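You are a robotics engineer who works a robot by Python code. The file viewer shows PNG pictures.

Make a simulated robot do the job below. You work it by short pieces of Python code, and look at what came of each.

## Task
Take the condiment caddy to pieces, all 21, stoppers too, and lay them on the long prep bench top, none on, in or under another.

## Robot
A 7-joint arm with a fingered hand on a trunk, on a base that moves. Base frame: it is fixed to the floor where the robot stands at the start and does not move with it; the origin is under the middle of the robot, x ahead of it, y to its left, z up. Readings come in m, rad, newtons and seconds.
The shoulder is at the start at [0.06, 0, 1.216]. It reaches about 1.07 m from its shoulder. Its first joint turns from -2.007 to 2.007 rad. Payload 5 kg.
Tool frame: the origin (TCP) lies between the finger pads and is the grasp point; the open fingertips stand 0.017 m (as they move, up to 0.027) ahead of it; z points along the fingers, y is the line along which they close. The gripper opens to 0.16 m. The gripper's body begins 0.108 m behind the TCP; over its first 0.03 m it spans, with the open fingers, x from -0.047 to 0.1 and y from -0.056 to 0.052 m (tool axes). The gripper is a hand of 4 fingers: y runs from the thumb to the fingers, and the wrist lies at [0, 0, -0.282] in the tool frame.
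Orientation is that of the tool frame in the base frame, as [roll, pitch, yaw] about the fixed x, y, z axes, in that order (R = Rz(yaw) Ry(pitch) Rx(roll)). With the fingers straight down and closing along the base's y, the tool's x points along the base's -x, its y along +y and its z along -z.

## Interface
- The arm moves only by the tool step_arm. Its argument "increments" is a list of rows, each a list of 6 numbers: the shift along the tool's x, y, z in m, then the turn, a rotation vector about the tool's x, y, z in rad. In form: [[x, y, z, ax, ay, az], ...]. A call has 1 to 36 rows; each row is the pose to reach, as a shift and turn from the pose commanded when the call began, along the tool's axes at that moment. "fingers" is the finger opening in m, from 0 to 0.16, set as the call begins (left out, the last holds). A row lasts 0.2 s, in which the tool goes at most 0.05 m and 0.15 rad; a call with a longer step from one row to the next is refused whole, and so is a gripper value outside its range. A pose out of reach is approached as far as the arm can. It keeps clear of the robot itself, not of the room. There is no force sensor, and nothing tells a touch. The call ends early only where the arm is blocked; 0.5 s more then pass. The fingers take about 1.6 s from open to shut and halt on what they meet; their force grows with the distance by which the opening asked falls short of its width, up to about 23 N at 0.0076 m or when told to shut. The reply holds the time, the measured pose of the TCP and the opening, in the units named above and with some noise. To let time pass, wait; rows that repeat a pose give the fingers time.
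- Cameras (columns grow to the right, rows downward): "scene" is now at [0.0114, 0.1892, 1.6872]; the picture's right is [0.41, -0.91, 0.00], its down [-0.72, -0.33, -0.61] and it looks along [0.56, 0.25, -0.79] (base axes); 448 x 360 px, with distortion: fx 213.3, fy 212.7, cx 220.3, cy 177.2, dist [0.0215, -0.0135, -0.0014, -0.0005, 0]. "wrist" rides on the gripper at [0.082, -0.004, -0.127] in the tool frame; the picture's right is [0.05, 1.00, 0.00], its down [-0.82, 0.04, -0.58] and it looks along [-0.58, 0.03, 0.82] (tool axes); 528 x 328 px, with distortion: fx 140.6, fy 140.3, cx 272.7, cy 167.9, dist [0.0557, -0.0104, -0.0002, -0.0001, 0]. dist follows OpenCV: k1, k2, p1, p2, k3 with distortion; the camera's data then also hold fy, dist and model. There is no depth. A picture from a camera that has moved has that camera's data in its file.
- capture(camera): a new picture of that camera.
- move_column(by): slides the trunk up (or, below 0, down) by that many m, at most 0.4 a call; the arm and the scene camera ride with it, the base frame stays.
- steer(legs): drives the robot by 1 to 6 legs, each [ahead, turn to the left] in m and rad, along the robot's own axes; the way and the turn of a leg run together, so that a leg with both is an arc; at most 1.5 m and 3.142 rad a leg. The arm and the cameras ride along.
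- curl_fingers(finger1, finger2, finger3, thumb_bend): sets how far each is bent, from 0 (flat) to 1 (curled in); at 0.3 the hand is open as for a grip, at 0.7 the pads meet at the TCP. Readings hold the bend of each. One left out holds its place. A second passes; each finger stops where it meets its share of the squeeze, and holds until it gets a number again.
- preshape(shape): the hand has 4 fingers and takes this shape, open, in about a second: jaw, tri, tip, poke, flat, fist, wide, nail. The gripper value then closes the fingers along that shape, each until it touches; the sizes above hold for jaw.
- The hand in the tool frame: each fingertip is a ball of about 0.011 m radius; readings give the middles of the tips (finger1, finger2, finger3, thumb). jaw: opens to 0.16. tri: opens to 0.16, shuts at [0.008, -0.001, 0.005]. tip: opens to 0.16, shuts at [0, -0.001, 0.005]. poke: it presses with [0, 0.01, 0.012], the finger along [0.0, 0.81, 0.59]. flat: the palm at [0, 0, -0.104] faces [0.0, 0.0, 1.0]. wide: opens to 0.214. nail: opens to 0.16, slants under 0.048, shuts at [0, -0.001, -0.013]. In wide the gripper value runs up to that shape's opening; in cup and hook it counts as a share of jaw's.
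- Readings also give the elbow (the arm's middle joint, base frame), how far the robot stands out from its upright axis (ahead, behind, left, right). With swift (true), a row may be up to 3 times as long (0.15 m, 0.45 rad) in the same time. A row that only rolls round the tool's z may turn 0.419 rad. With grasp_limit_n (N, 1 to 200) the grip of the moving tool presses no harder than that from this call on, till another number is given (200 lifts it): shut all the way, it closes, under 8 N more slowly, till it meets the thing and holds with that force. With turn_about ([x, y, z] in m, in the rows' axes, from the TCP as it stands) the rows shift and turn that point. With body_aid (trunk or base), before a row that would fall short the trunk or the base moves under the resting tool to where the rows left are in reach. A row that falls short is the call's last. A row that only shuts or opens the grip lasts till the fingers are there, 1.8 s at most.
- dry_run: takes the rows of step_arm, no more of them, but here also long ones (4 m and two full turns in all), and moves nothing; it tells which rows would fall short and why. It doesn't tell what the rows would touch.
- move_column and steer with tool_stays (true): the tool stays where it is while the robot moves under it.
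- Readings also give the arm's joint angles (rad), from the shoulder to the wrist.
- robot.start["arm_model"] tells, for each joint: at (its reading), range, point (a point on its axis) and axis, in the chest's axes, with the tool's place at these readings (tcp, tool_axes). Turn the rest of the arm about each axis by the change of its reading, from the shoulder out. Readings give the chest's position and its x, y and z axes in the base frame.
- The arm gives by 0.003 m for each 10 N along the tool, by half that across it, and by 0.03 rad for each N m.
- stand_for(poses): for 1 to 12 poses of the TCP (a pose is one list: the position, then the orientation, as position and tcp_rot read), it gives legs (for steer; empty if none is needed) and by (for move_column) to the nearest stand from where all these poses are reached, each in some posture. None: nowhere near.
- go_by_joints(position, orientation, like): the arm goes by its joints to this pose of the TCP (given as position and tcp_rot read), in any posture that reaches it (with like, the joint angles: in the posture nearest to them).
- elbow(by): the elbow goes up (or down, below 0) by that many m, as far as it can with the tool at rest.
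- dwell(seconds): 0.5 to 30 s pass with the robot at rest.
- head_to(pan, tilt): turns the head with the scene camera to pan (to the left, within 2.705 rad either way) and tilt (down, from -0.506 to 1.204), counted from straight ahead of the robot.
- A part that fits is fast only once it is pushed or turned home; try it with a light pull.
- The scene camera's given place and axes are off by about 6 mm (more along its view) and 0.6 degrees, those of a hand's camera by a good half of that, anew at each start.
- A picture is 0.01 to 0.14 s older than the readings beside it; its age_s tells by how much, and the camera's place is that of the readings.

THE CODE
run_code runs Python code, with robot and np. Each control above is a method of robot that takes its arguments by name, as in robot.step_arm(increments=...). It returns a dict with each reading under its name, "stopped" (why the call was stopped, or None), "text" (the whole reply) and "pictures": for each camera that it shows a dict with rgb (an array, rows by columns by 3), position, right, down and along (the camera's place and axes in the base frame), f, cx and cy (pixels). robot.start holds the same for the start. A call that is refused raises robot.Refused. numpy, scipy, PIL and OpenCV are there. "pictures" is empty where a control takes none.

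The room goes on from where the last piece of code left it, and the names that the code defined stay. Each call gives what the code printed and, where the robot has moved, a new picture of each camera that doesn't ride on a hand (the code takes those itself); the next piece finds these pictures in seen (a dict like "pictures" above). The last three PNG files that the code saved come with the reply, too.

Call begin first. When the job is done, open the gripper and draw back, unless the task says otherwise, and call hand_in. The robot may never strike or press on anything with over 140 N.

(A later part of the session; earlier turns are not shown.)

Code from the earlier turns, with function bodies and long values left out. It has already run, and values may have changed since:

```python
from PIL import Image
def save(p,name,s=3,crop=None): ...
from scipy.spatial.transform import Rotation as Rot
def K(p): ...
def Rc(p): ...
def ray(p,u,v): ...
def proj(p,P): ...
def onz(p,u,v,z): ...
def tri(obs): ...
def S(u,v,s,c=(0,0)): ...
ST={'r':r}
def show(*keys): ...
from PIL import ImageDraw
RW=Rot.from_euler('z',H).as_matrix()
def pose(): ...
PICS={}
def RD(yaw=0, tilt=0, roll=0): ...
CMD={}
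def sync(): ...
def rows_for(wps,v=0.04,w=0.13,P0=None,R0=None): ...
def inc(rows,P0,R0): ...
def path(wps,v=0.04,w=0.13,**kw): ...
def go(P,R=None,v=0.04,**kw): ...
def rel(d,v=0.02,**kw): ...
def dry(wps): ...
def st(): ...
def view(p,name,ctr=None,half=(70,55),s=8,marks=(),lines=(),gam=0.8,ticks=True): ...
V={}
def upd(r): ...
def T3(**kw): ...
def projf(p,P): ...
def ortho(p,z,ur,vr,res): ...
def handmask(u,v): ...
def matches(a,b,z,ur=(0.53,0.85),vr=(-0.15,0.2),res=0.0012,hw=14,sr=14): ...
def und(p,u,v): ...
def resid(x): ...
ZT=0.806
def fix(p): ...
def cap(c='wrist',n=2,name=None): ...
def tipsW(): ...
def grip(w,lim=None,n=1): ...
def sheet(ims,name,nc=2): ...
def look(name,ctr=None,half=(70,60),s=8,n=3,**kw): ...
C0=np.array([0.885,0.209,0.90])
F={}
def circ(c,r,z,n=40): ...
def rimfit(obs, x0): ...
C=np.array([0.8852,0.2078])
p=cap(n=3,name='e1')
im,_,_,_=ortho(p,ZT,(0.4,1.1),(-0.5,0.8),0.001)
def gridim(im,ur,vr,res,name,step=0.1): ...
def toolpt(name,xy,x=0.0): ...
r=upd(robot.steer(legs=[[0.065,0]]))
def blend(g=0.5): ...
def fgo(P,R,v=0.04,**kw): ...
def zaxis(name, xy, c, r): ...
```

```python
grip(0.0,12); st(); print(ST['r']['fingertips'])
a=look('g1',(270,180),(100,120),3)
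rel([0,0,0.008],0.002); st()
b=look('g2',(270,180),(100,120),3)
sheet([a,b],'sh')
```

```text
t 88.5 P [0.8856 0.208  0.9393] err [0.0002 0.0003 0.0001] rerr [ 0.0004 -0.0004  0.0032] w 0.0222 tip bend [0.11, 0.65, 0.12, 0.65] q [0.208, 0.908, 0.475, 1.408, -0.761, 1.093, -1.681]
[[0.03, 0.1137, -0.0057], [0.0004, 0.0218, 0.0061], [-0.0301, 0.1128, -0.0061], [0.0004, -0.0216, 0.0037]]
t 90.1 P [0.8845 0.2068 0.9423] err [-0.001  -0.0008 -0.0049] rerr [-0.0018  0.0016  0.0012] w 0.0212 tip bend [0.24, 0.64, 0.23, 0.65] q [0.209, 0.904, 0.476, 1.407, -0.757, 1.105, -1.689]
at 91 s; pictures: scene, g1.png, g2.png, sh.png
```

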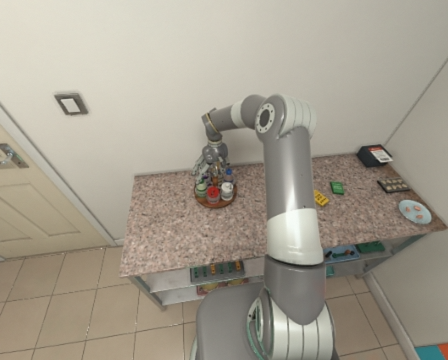

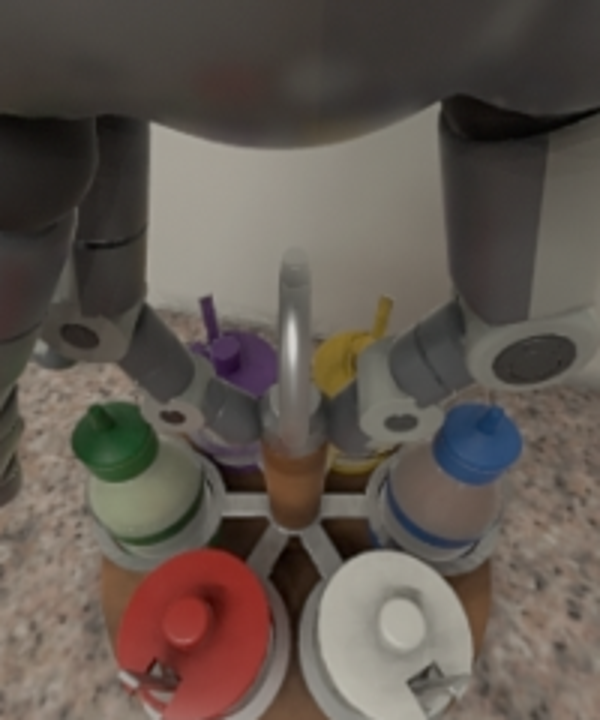

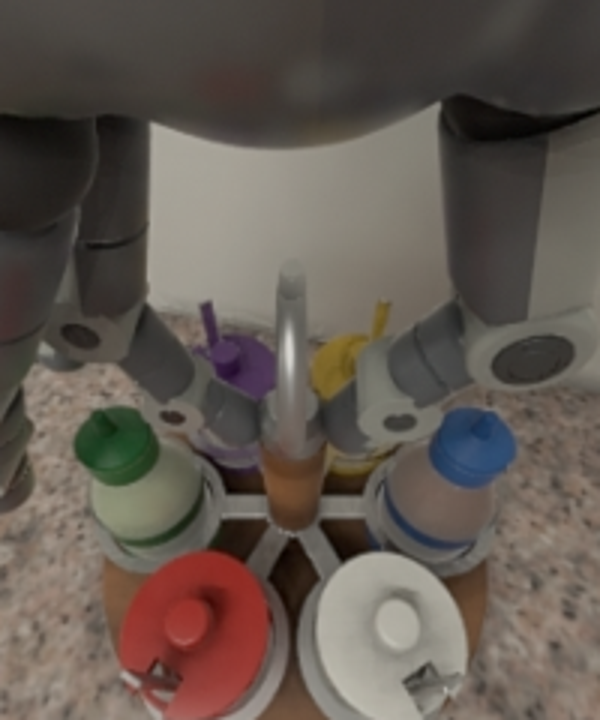

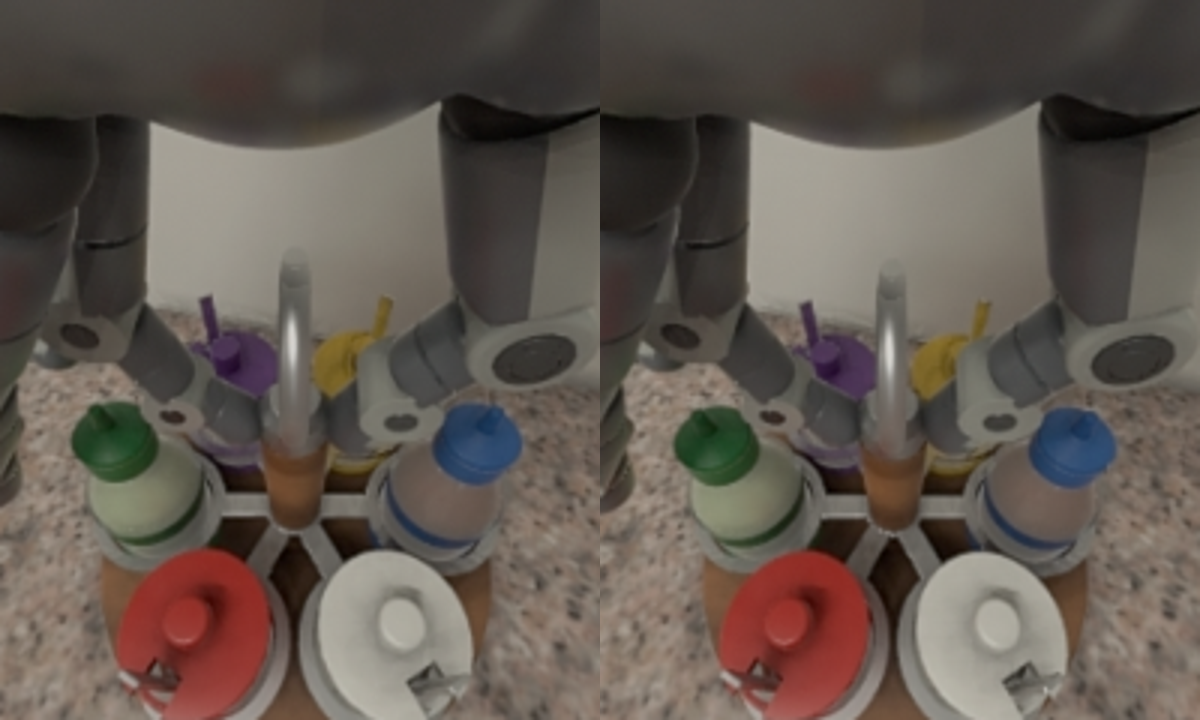

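```python
rel([0,0,-0.008],0.004); grip(0.0,200); st(); print(ST['r']['fingertips'])
def topv(p,z=0.89,c=None,h=0.13,res=0.0005):
    c=C if c is None else c
    im,_,_,_=ortho(p,z,(c[0]-h,c[0]+h),(c[1]-h,c[1]+h),res)
    return gridim(im,(c[0]-h,c[0]+h),(c[1]-h,c[1]+h),res,'tmp',0.05)
p0=cap()
go(CMD['P'],RD(42),w=0.06); st()
b=look('g2',(270,180),(100,120),3)
sheet([topv(p0),topv(PICS['g2'])],'sh')
```

```text
t 91.9 P [0.8844 0.2068 0.942 ] err [-0.001  -0.0008  0.0028] rerr [-0.0018 -0.0044  0.0032] w 0.0219 tip bend [0.25, 0.65, 0.25, 0.65] q [0.209, 0.908, 0.476, 1.407, -0.757, 1.094, -1.684]
[[0.0304, 0.0964, 0.0041], [0.0004, 0.0217, 0.0059], [-0.0303, 0.0969, 0.0033], [-0.0002, -0.0215, 0.0029]]
t 94.0 P [0.8853 0.2078 0.9408] err [-0.0001  0.0002  0.0016] rerr [-0.0026 -0.002   0.0124] w 0.0209 tip bend [0.26, 0.66, 0.27, 0.65] q [0.255, 0.934, 0.555, 1.4, -0.845, 1.126, -2.164]
at 94 s; pictures: scene, g2.png, tmp.png, sh.png
```

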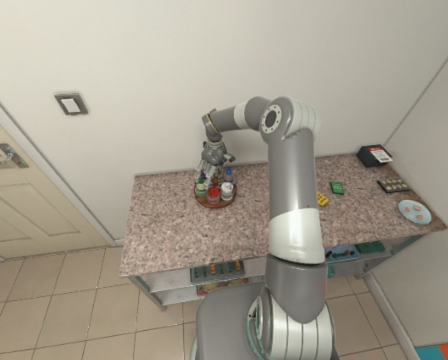

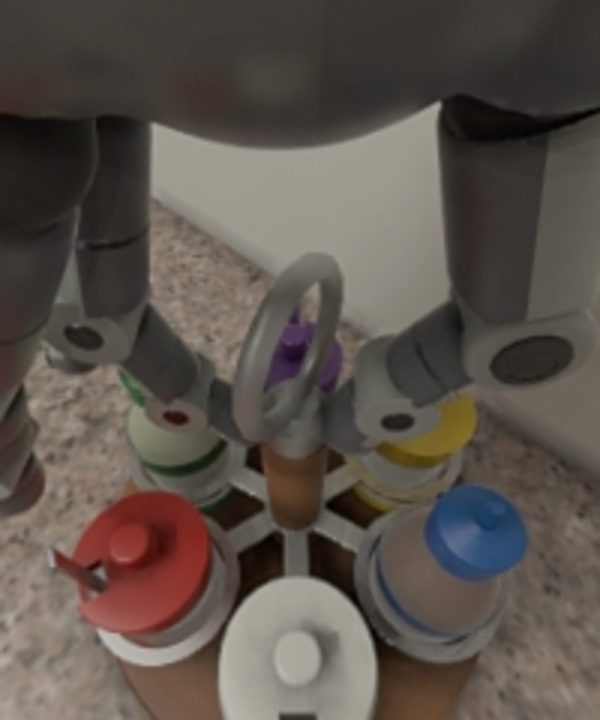

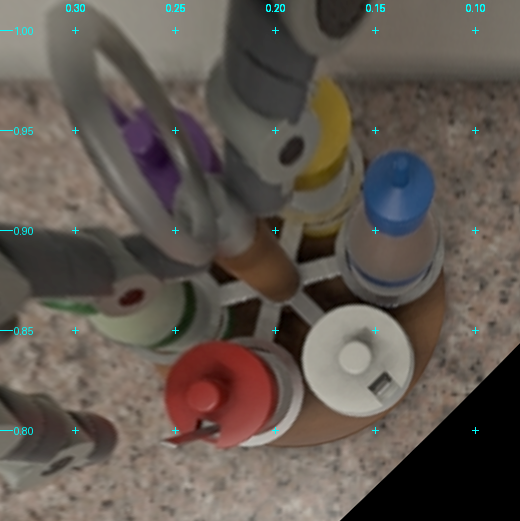

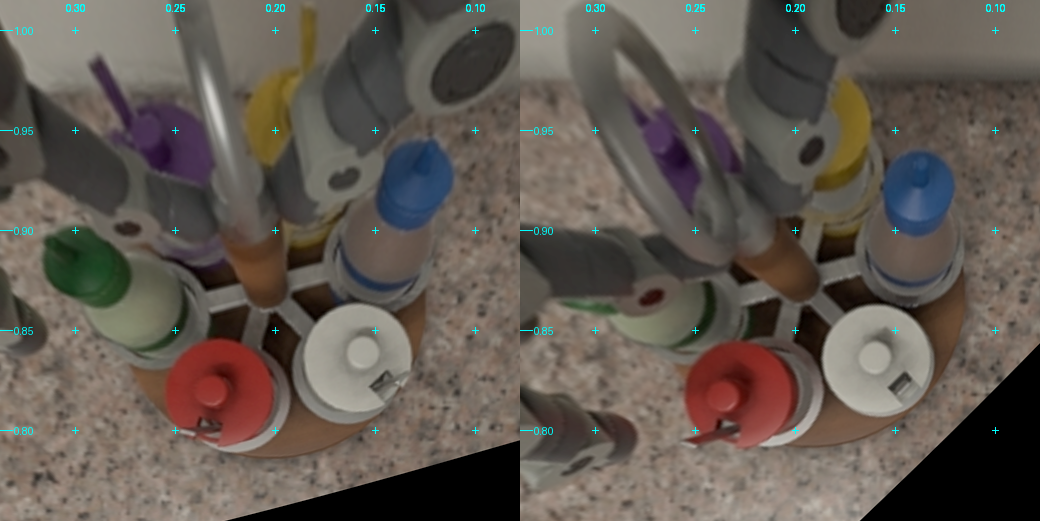

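```python
grip(0.05); 
go(CMD['P']+[0,0,0.01],RD(12),0.005)
fgo([C[0],C[1],1.04],RD(12),0.02,fingers=0.085)
fgo([C[0],C[1],1.04],RD(-78)); 
fgo([C[0],C[1],0.98],RD(-78),0.015); st()
look('g',[C[0],C[1],0.975],(100,80),6,marks=tipsW()+[[C[0],C[1],0.9746]])
```

```text
t 102.8 P [0.8851 0.2076 0.9791] err [-0.     -0.0001 -0.0004] rerr [0.0018 0.0021 0.0016] w 0.0836 tip bend [0.02, 0.49, 0.02, 0.49] q [0.045, 0.808, 0.215, 1.395, -0.492, 1.126, -0.295]
at 103 s; pictures: scene, g.png
```

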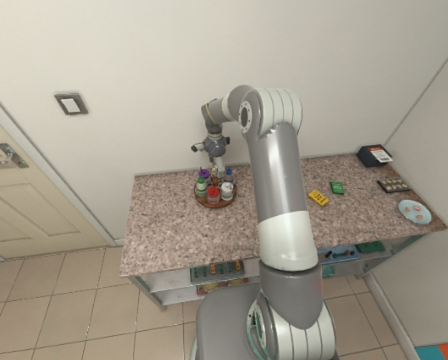

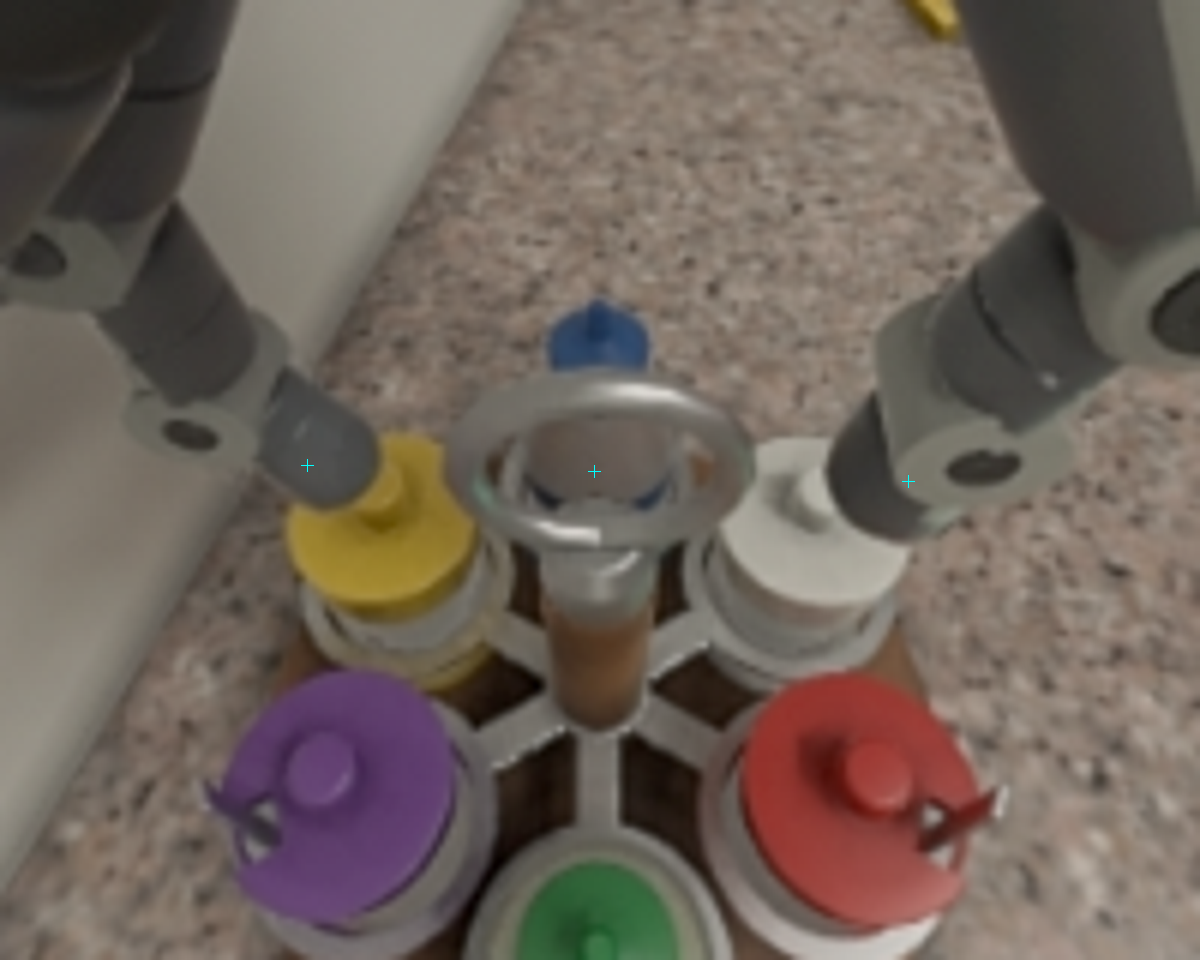

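```python
a,b=onz(*V['g'](443,462),0.9746),onz(*V['g'](755,460),0.9746); m=(a+b)/2
print(a,b,m,np.linalg.norm(a-b),np.degrees(np.arctan2(*(a-b)[[1,0]])))
go([m[0],m[1],0.9795],RD(-78),0.005)
grip(0.0,200); st(); print(ST['r']['fingertips'])
a=look('g1',(270,180),(100,100),3)
go(CMD['P'],RD(-66),w=0.04); st()
b=look('g2',(270,180),(100,100),3)
go(CMD['P'],RD(-53),w=0.04); st()
c=look('g3',(270,180),(100,100),3)
sheet([a,b,c,topv(PICS['g3'])],'sh')
```

```text
[0.9125 0.2126 0.9746] [0.8577 0.198  0.9746] [0.8851 0.2053 0.9746] 0.05669795877128333 14.92594680952852
t 105.7 P [0.8828 0.2047 0.9797] err [-0.0023 -0.0007  0.0002] rerr [0.0006 0.004  0.0052] w 0.0531 tip bend [0.06, 0.57, 0.07, 0.57] q [0.049, 0.806, 0.215, 1.4, -0.49, 1.122, -0.295]
[[0.0301, 0.1187, -0.0106], [-0.0003, 0.0364, 0.0061], [-0.03, 0.118, -0.0091], [-0.0002, -0.0385, 0.0032]]
t 107.8 P [0.8859 0.2049 0.9804] err [ 0.0008 -0.0005  0.0009] rerr [ 0.0006 -0.004   0.0057] w 0.0518 tip bend [0.25, 0.57, 0.19, 0.57] q [0.07, 0.81, 0.251, 1.398, -0.534, 1.127, -0.478]
t 109.8 P [0.8859 0.2036 0.9796] err [ 0.0008 -0.0018  0.0001] rerr [-0.0006 -0.007   0.0036] w 0.0513 tip bend [0.25, 0.57, 0.19, 0.57] q [0.098, 0.812, 0.293, 1.403, -0.572, 1.126, -0.677]
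at 110 s; pictures: scene, g3.png, tmp.png, sh.png
```

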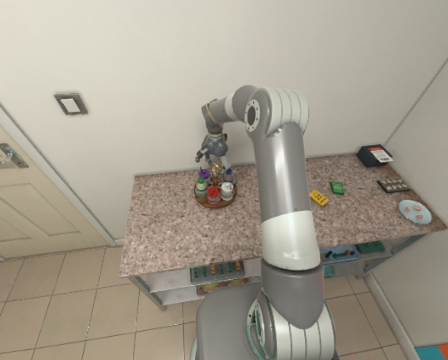

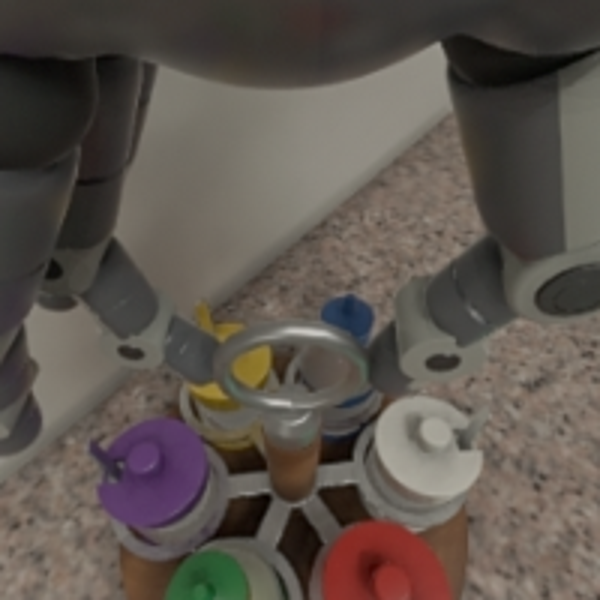

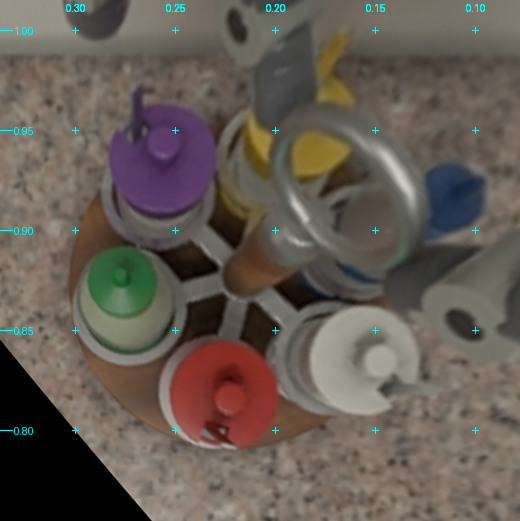

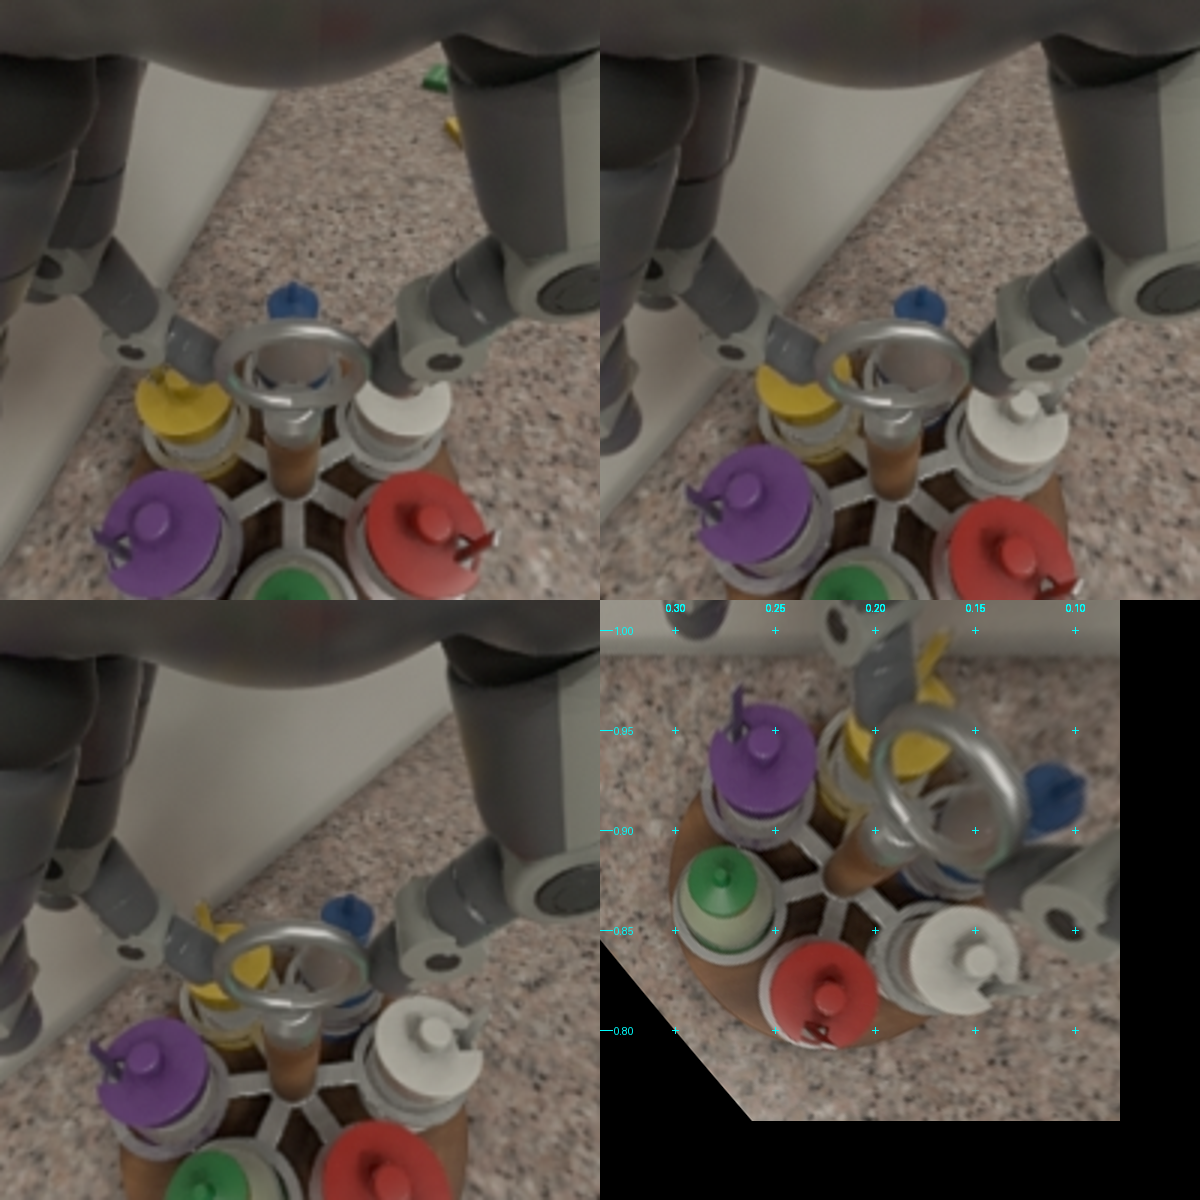

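```python
go([0.8851,0.2065,0.9805],RD(10),w=0.1); st()
a=look('g1',(270,180),(100,100),3)
go([0.8851,0.2070,0.9815],RD(62),w=0.1); st()
b=look('g2',(270,180),(100,100),3)
rel([0,0,0.003],0.002); st()
c=look('g3',(270,180),(100,100),3)
sheet([a,b,c,topv(PICS['g3'])],'sh')
```

```text
t 112.8 P [0.889  0.2067 0.9803] err [ 0.0039  0.0002 -0.0002] rerr [-0.0016 -0.006   0.0049] w 0.0509 tip bend [0.25, 0.57, 0.19, 0.58] q [0.232, 0.859, 0.515, 1.395, -0.777, 1.173, -1.679]
t 115.6 P [0.8859 0.2128 0.9815] err [0.0008 0.0058 0.    ] rerr [ 0.0046 -0.008  -0.0055] w 0.0503 tip bend [0.25, 0.57, 0.19, 0.58] q [0.305, 0.894, 0.651, 1.401, -0.911, 1.211, -2.531]
t 116.8 P [0.8856 0.2132 0.9806] err [ 0.0005  0.0062 -0.0039] rerr [ 0.0026 -0.008  -0.0055] w 0.0507 tip bend [0.25, 0.57, 0.19, 0.58] q [0.305, 0.892, 0.651, 1.401, -0.909, 1.215, -2.532]
at 117 s; pictures: scene, g3.png, tmp.png, sh.png
```

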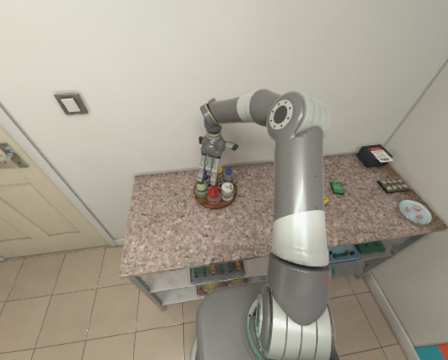

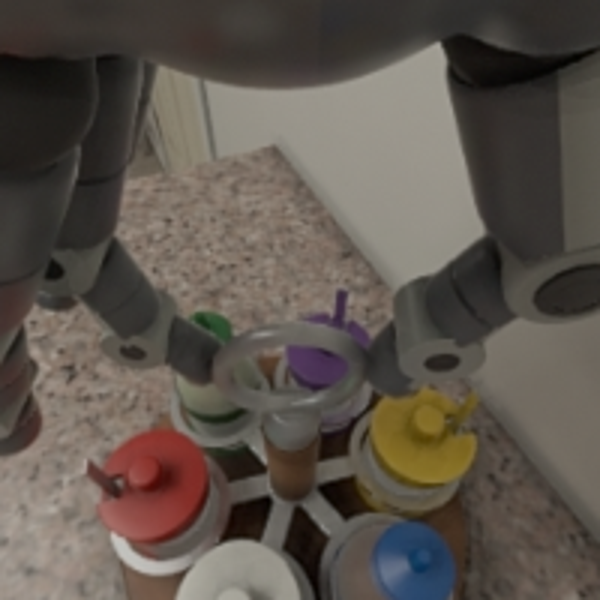

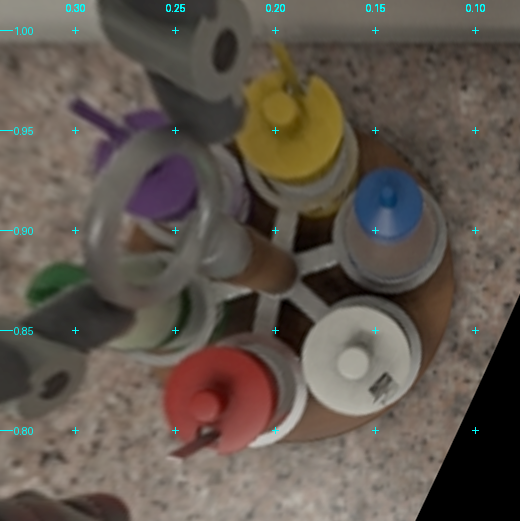

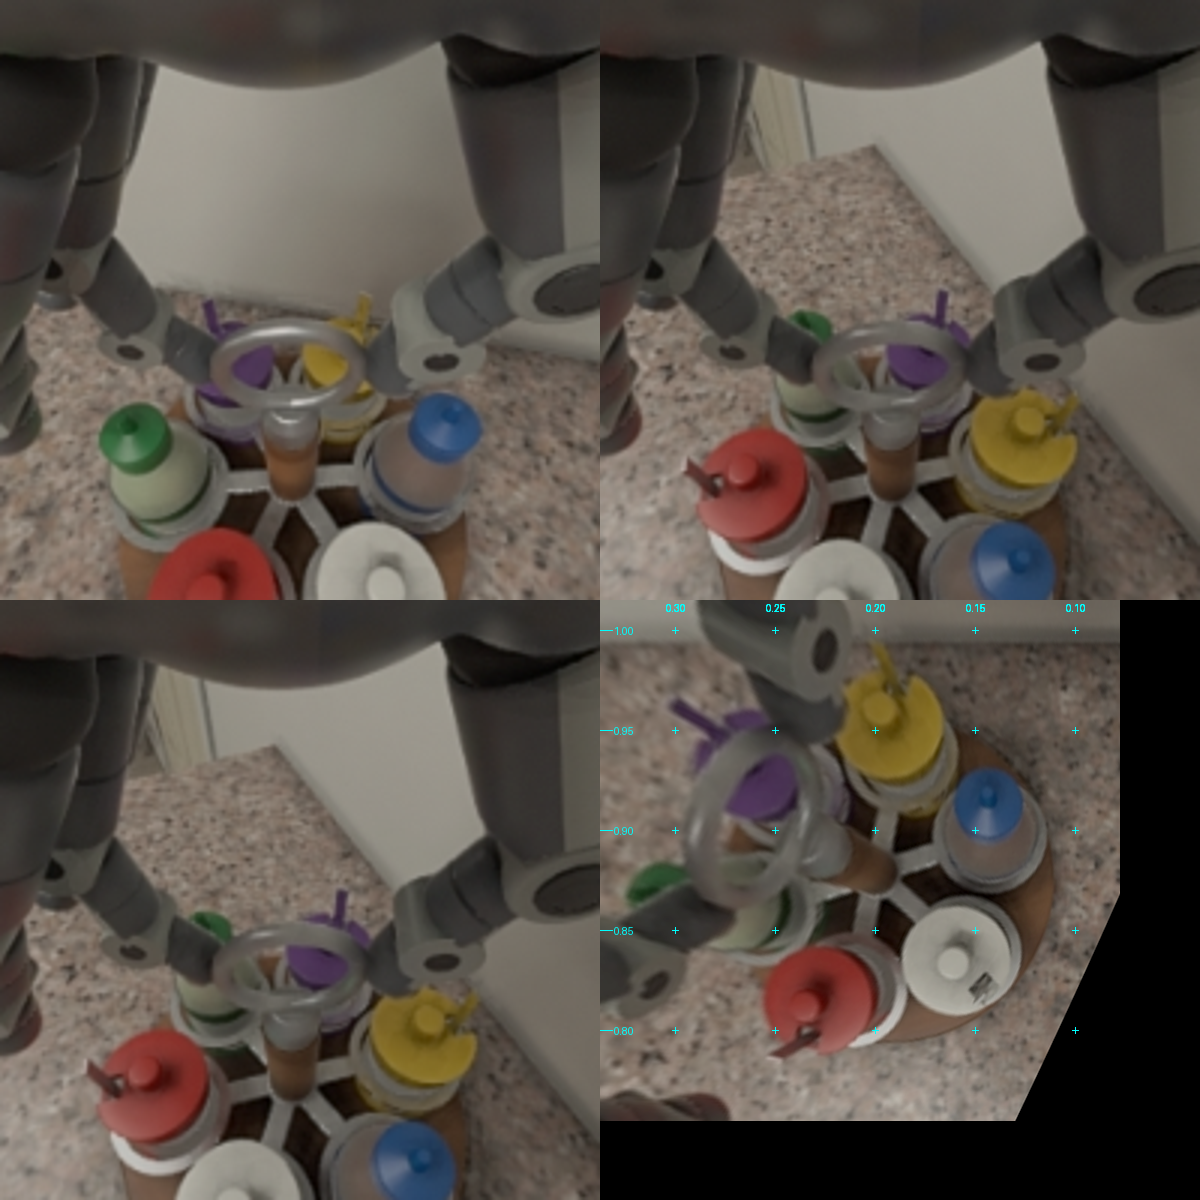

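```python
rel([0.0005,0.003,-0.0035],0.002)
grip(0.088); upd(robot.dwell(seconds=0.5)); st(); blend()
a=look('g1',(270,180),(100,100),3)
fgo([C[0],C[1],0.981],RD(62),0.005); st()
fgo([C[0],C[1],0.981],RD(-118)); st()
b=look('g',[C[0],C[1],0.975],(100,80),6,marks=tipsW()+[[C[0],C[1],0.9755]])
```

```text
t 120.3 P [0.8861 0.2102 0.9823] err [0.0005 0.0002 0.0013] rerr [ 0.0016 -0.003  -0.0025] w 0.0881 tip bend [0.01, 0.48, 0.01, 0.48] q [0.304, 0.894, 0.646, 1.396, -0.913, 1.222, -2.534]
t 121.5 P [0.8839 0.2068 0.9807] err [-0.0006 -0.0005 -0.0001] rerr [ 0.0011 -0.0021 -0.0017] w 0.0881 tip bend [0.01, 0.48, 0.01, 0.48] q [0.309, 0.892, 0.646, 1.403, -0.911, 1.216, -2.532]
OFF [-0.0026 -0.0004  0.0002] 2.137207952885367
time: 123.5
position: [0.7321, 0.5346, 0.9812]
tcp_rot: [-3.133, -0.001, -1.032]
gripper_width: 0.0882
shape: tip
bend: [0.01, 0.48, 0.01, 0.48]
fingertips: [[0.0298, 0.1253, -0.0157], [-0.0003, 0.0547, 0.0064], [-0.0297, 0.1252, -0.0151], [0.0001, -0.0564, 0.0043]]
joint angles: [0.567, 1.183, 1.211, 1.417, -1.576, 1.543, -3.007]
elbow: [0.5307, 0.2045, 1.3469]
out of reach, approached as far as 
Traceback (most recent call last):
  File "code22", line 6, in <module>
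    fgo([C[0],C[1],0.981],RD(-118)); st()
    ~~~^^^^^^^^^^^^^^^^^^^^^^^^^^^^
  File "code16", line 6, in fgo
    r=go(P,R,v,**kw); blend(); return r
  File "code4", line 49, in go
    def go(P,R=None,v=0.04,**kw): return path([(P,R)],v,**kw)
                                         ~~~~^^^^^^^^^^^^^^^^
  File "code4", line 47, in path
    print('OFF',P-CMD['P'],er); print(r['text'][:400]); sync(); raise RuntimeError('move fell short')
                                                                ^^^^^^^^^^^^^^^^^^^^^^^^^^^^^^^^^^^^^
RuntimeError: move fell short
at 124 s; pictures: scene, g1.png
```

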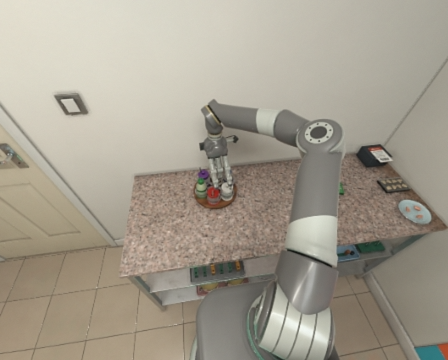

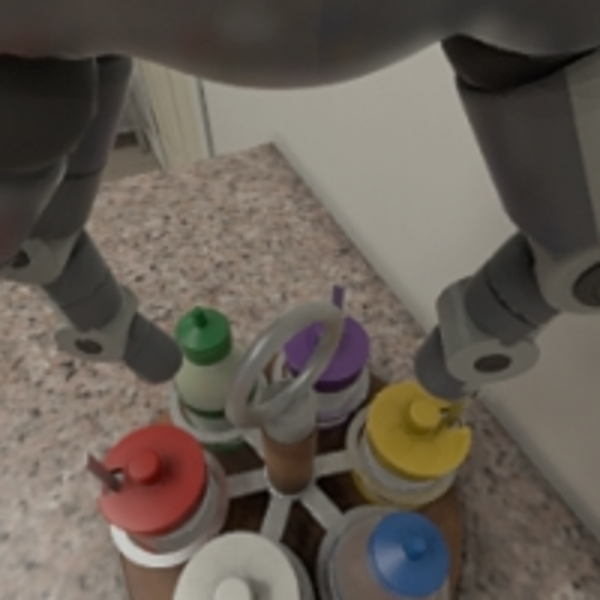

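```python
def Rz(d): return Rot.from_euler('z',d,degrees=True).as_matrix()
def yawof(R):
    y=np.degrees(np.arctan2(R[1,1],R[0,1]))-90
    return (y+255)%360-255
def rows_for(wps,v=0.04,w=0.13):
    out=[];P,R=CMD['P'],CMD['R']
    for wp in wps:
        P1=np.array(wp[0],float);R1=R if (len(wp)<2 or wp[1] is None) else wp[1]
        vv=wp[2] if len(wp)>2 else v
        y0,y1=yawof(R),yawof(R1); A,B=Rz(-y0)@R,Rz(-y1)@R1
        rv=Rot.from_matrix(A.T@B).as_rotvec(); ang=np.linalg.norm(rv)+abs(np.radians(y1-y0))
        n=max(1,int(np.ceil(max(np.linalg.norm(P1-P)/vv,ang/w)-1e-9)))
        for i in range(1,n+1):
            out.append((P+(P1-P)*i/n,Rz(y0+(y1-y0)*i/n)@A@Rot.from_rotvec(rv*i/n).as_matrix()))
        P,R=P1,R1
    return out
def path(wps,v=0.04,w=0.13,tol=0.012,**kw):
    rows=rows_for(wps,v,w)
    while rows:
        n=0
        while n<min(36,len(rows)) and Rot.from_matrix(CMD['R'].T@rows[n][1]).magnitude()<2.8: n+=1
        ch,rows=rows[:n],rows[n:]
        r=upd(robot.step_arm(increments=inc(ch,CMD['P'],CMD['R']),**kw)); kw.pop('fingers',None)
        CMD['P'],CMD['R']=ch[-1]
        P,R=pose(); e=np.linalg.norm(P-CMD['P']); er=Rot.from_matrix(R.T@CMD['R']).magnitude()
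        if r.get('stopped') or e>tol or er>0.08:
            print('OFF',P-CMD['P'],er); print(r['text'][-500:]); sync(); raise RuntimeError('move fell short')
    return r
print(yawof(CMD['R']))
fgo([C[0],C[1],1.04],CMD['R'],0.02); st()
fgo([C[0],C[1],1.04],RD(0)); st()
fgo([C[0],C[1],1.03],RD(-70)); st()
fgo([C[0],C[1],1.0],RD(-70),0.02); st()
b=look('g',[C[0],C[1],0.975],(100,80),6,marks=tipsW()+[[C[0],C[1],0.9755]])
```

```text
97.95293607208657
OFF [-0.0036  0.0011 -0.0549] 0.001000000000000081
0.205, 1.3567]
out of reach, approached as far as the arm can: row 1 (row 1: joint 7 at its end (1 is at the shoulder); short by 0.014 m and 0.0 rad)
joints allow a turn about the tool's z of: [5.934, 0.0]
trunk travel left (down, up): [-0.825, 0.165]
robot x, y, heading: [0.1104, 0.2006, 0.401]
stands out: [0.797, 0.302, 0.345, 0.345]
chest position: [0.1105, 0.2014, 1.2167]
chest axes: [[0.9192, 0.3939, 0.0002], [-0.3939, 0.9192, -0.0003], [-0.0003, 0.0002, 1.0]]
head pan, tilt: [-0.148, 0.85]
Traceback (most recent call last):
  File "code23", line 31, in <module>
    fgo([C[0],C[1],1.04],CMD['R'],0.02); st()
    ~~~^^^^^^^^^^^^^^^^^^^^^^^^^^^^^^^^
  File "code16", line 6, in fgo
    r=go(P,R,v,**kw); blend(); return r
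  File "code4", line 49, in go
    def go(P,R=None,v=0.04,**kw): return path([(P,R)],v,**kw)
                                         ~~~~^^^^^^^^^^^^^^^^
  File "code23", line 28, in path
    print('OFF',P-CMD['P'],er); print(r['text'][-500:]); sync(); raise RuntimeError('move fell short')
                                                                 ^^^^^^^^^^^^^^^^^^^^^^^^^^^^^^^^^^^^^
RuntimeError: move fell short
at 124 s; pictures: scene
```

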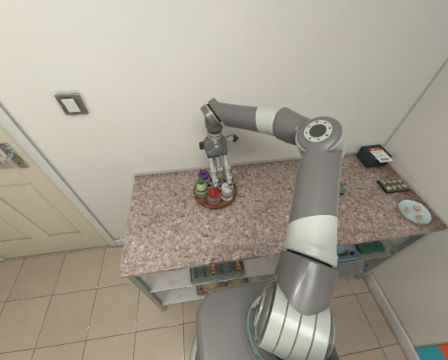

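```python
print(robot.dry_run(increments=[[0]*6])['text'], [RW@t for t in tipsW()])
st()
fgo(CMD['P'],RD(40)); st()
fgo([C[0],C[1],1.04],RD(20),0.02); st()
fgo([C[0],C[1],1.03],RD(-70)); st()
fgo([C[0],C[1],1.0],RD(-70),0.02); st(); print(ST['r']['elbow'])
b=look('g',[C[0],C[1],0.975],(100,80),6,marks=tipsW()+[[C[0],C[1],0.9755]])
```

```text
every row is in reach
fingertips at the last pose, as now bent (base frame): [[0.641, 0.446, 1.001], [0.686, 0.508, 0.979], [0.61, 0.498, 1.001], [0.782, 0.564, 0.983]] [array([0.6384, 0.4457, 0.9998]), array([0.6837, 0.5079, 0.9782]), array([0.6079, 0.4968, 0.9991]), array([0.7792, 0.5646, 0.9813])]
t 124.0 P [0.8816 0.2089 0.9851] err [0. 0. 0.] rerr [0. 0. 0.] w 0.0882 tip bend [0.01, 0.48, 0.01, 0.48] q [0.56, 1.161, 1.19, 1.415, -1.543, 1.529, -3.012]
t 126.1 P [0.8849 0.2078 0.9857] err [ 0.0016 -0.0005  0.0003] rerr [0.0004 0.0035 0.0046] w 0.0882 tip bend [0.01, 0.48, 0.01, 0.48] q [0.541, 1.154, 1.166, 1.396, -1.518, 1.531, -2.011]
t 127.2 P [0.8862 0.2079 1.0401] err [0.0005 0.0001 0.0001] rerr [0.0018 0.     0.0059] w 0.0882 tip bend [0.01, 0.48, 0.01, 0.48] q [0.541, 1.077, 1.192, 1.36, -1.478, 1.614, -1.731]
t 130.2 P [0.8868 0.2061 1.0303] err [ 0.0008 -0.0008  0.0002] rerr [ 0.0004 -0.0014  0.0027] w 0.0882 tip bend [0.01, 0.48, 0.01, 0.48] q [0.534, 1.068, 1.155, 1.367, -1.443, 1.576, -0.157]
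t 131.1 P [0.8848 0.2099 1.0003] err [-0.0002  0.0011  0.0001] rerr [ 0.0004 -0.0014  0.0027] w 0.0882 tip bend [0.01, 0.48, 0.01, 0.48] q [0.525, 1.103, 1.131, 1.386, -1.45, 1.52, -0.117]
[0.5209, 0.2209, 1.3743]
at 132 s; pictures: scene, g.png
```

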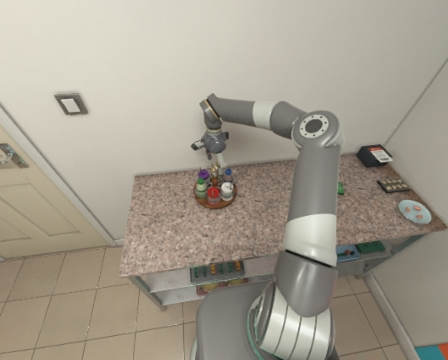

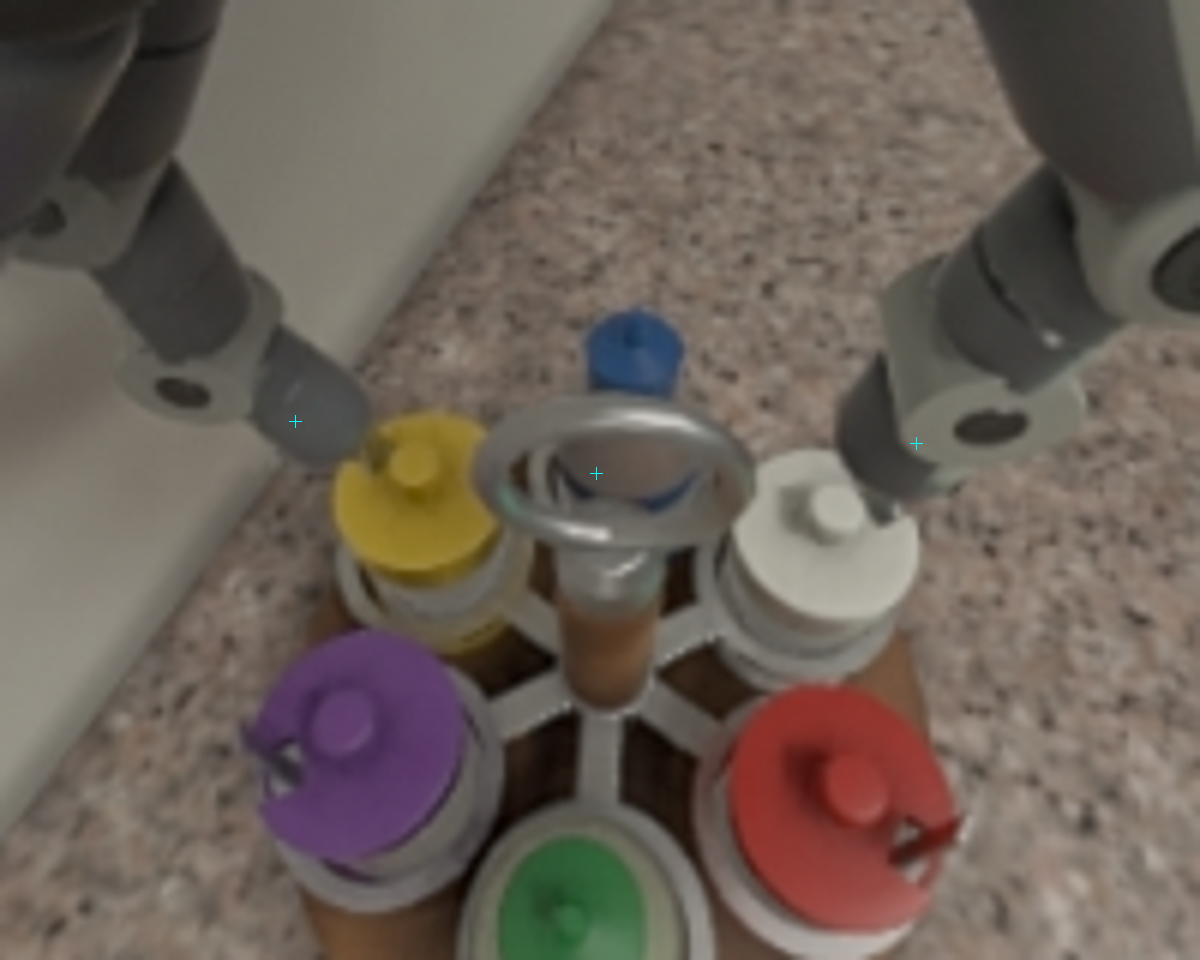

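```python
a,b=onz(*V['g'](470,468),0.9755),onz(*V['g'](756,482),0.9755); m=(a+b)/2
ang=np.degrees(np.arctan2(*(a-b)[[1,0]]));print(a,b,m,np.linalg.norm(a-b),ang)
for k,xy,z in [('red',(855,783),.9045),('white',(838,508),.9045),('yellow',(413,461),.9045),('purple',(345,718),.9045),('green',(568,918),.9395),('blue',(637,315),.9395)]: print(k,onz(*V['g'](*xy),z)-F[k])
upd(robot.elbow(by=0.1)); print(ST['r']['elbow'])
fgo([m[0],m[1],0.981],RD(ang-90),0.01); st()
b=look('g',[m[0],m[1],0.975],(100,80),6,marks=tipsW()+[[m[0],m[1],0.9755]])
```

```text
[0.9091 0.2164 0.9755] [0.8553 0.1973 0.9755] [0.8822 0.2069 0.9755] 0.05709607330981092 19.51215832584252
red [-0.0046 -0.0043  0.0004]
white [-0.0033 -0.0017  0.0004]
yellow [-0.0007  0.0006 -0.0007]
purple [-0.0022 -0.0002 -0.0011]
green [-0.0052 -0.0013 -0.0002]
blue [-0.0031 -0.0012  0.0001]
[0.4526, 0.3213, 1.4584]
t 134.4 P [0.8814 0.2059 0.98  ] err [-0.0004 -0.0005 -0.0005] rerr [ 0.0025 -0.0014  0.0023] w 0.0882 tip bend [0.01, 0.48, 0.01, 0.48] q [0.134, 0.819, 0.354, 1.407, -0.625, 1.143, -0.349]
at 135 s; pictures: scene, g.png
```

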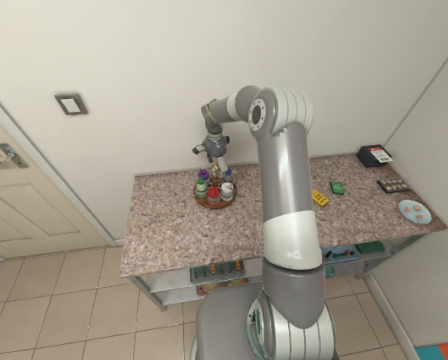

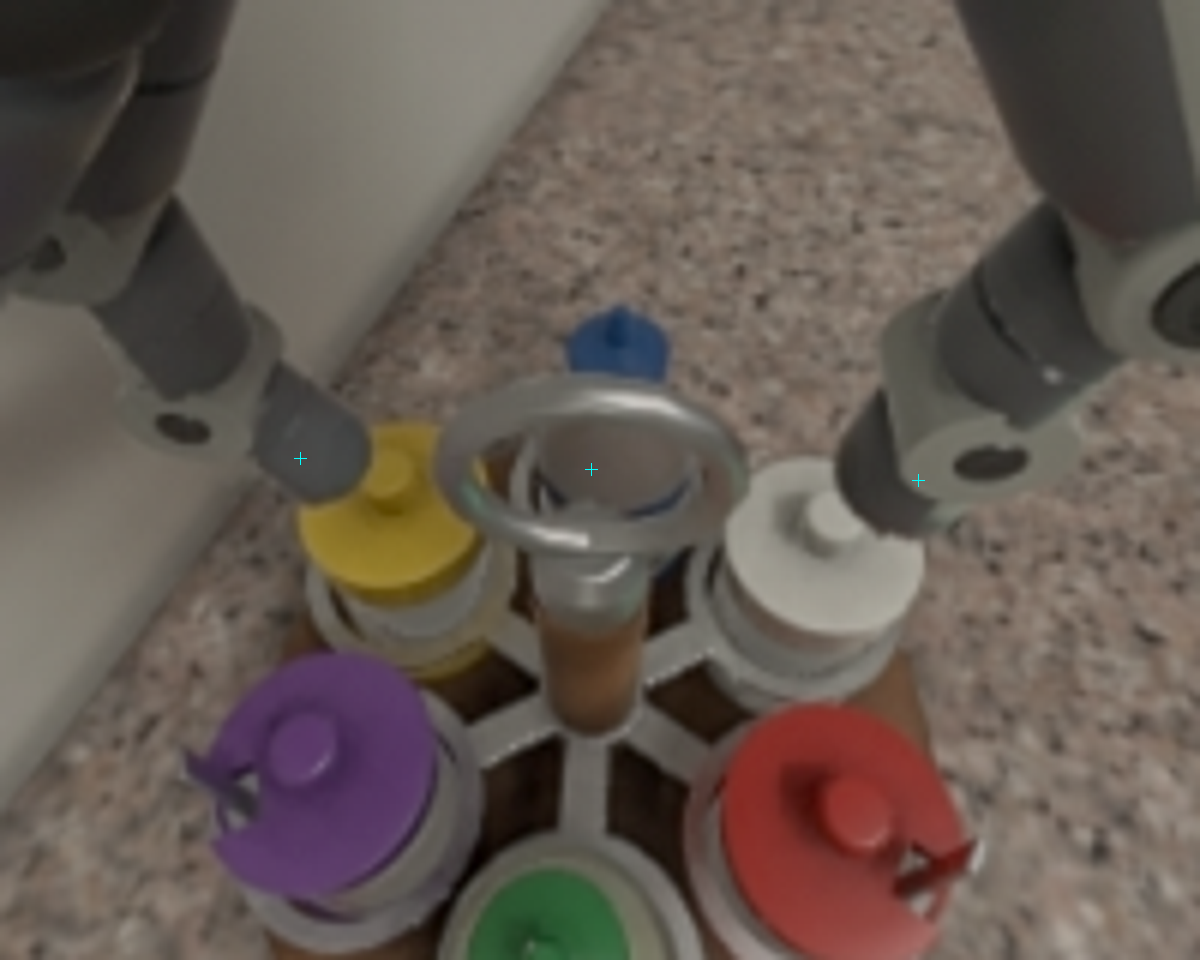

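```python
grip(0.0,14); st()
P0=CMD['P'].copy()
go(P0+[0,0,0.001],RD(-5),w=0.1); st()
a=look('g1',(270,180),(100,100),3)
go(P0+[0,0,0.002],RD(60),w=0.1); st()
b=look('g2',(270,180),(100,100),3)
rel([0,0,0.003],0.002); st()
c=look('g3',(270,180),(100,100),3)
sheet([a,b,c,topv(PICS['g3'])],'sh')
```

```text
t 137.2 P [0.8821 0.2058 0.9814] err [ 0.0003 -0.0005  0.0009] rerr [ 0.0025 -0.0014  0.0023] w 0.053 tip bend [0.15, 0.56, 0.14, 0.57] q [0.134, 0.819, 0.353, 1.407, -0.625, 1.141, -0.347]
t 139.9 P [0.8861 0.2083 0.9819] err [0.0043 0.0019 0.0004] rerr [-0.0046 -0.      0.0051] w 0.0528 tip bend [0.27, 0.56, 0.27, 0.57] q [0.25, 0.86, 0.545, 1.401, -0.805, 1.183, -1.403]
t 143.2 P [0.8838 0.2124 0.9826] err [0.002  0.006  0.0001] rerr [ 0.0006 -0.005  -0.0024] w 0.0533 tip bend [0.27, 0.57, 0.27, 0.57] q [0.347, 0.916, 0.723, 1.408, -0.986, 1.237, -2.461]
t 144.4 P [0.8839 0.2124 0.984 ] err [ 0.0021  0.006  -0.0015] rerr [ 0.0006 -0.006  -0.0024] w 0.0533 tip bend [0.27, 0.56, 0.27, 0.57] q [0.351, 0.915, 0.724, 1.41, -0.984, 1.241, -2.466]
at 145 s; pictures: scene, g3.png, tmp.png, sh.png
```

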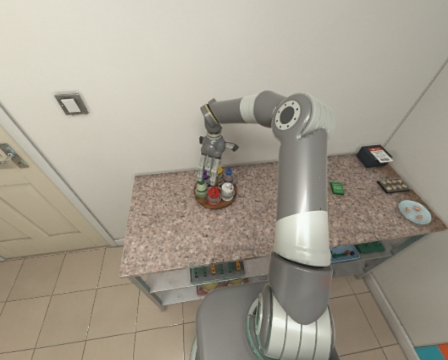

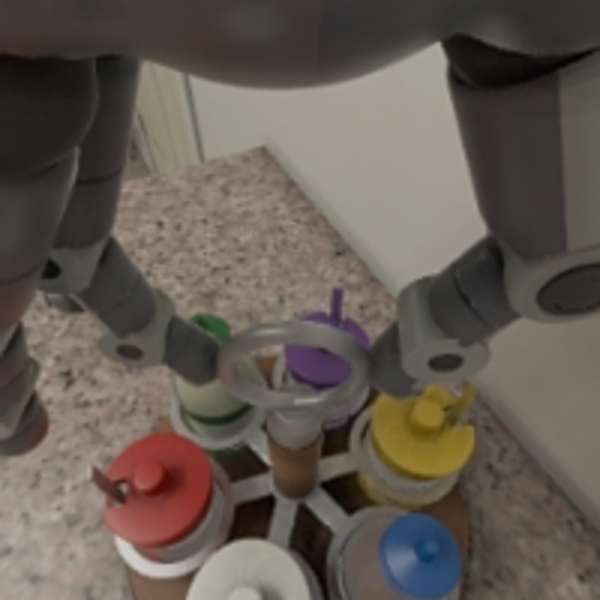

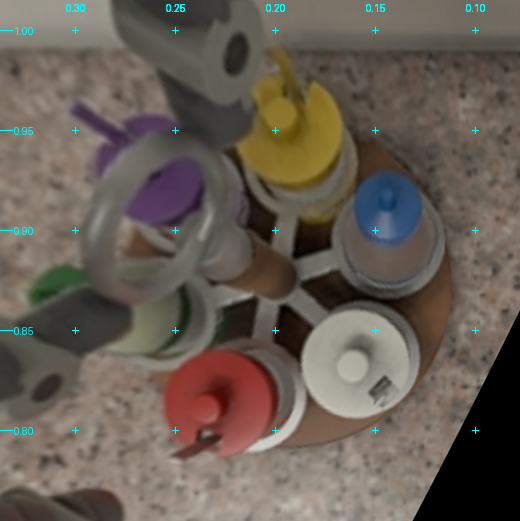

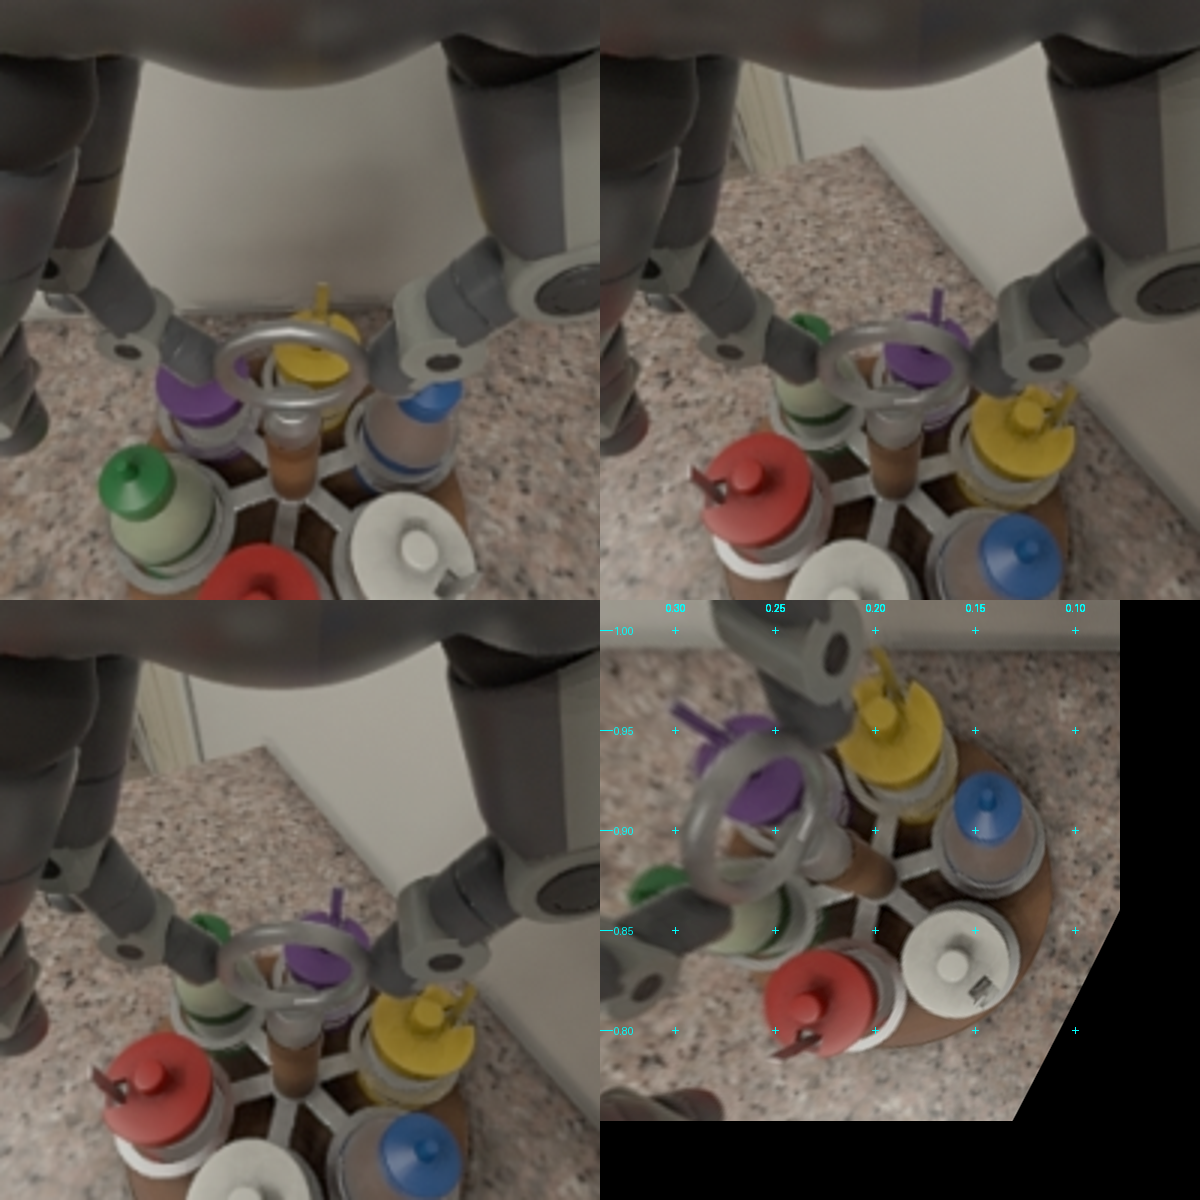

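```python
rel([0.002,0.006,0.0],0.003); st()
rel([0,0,0.003],0.002); st()
c=look('g3',(270,180),(100,100),5)
```

```text
t 145.7 P [0.884  0.2137 0.9822] err [ 0.0002  0.0013 -0.0033] rerr [-0.0006 -0.002  -0.0034] w 0.0525 tip bend [0.27, 0.57, 0.27, 0.57] q [0.34, 0.916, 0.721, 1.405, -0.986, 1.244, -2.461]
t 146.6 P [0.8843 0.2151 0.9866] err [ 0.0005  0.0027 -0.0019] rerr [-0.0026 -0.002  -0.0034] w 0.0505 tip bend [0.27, 0.58, 0.27, 0.57] q [0.34, 0.915, 0.723, 1.398, -0.984, 1.255, -2.468]
at 147 s; pictures: scene, g3.png
```

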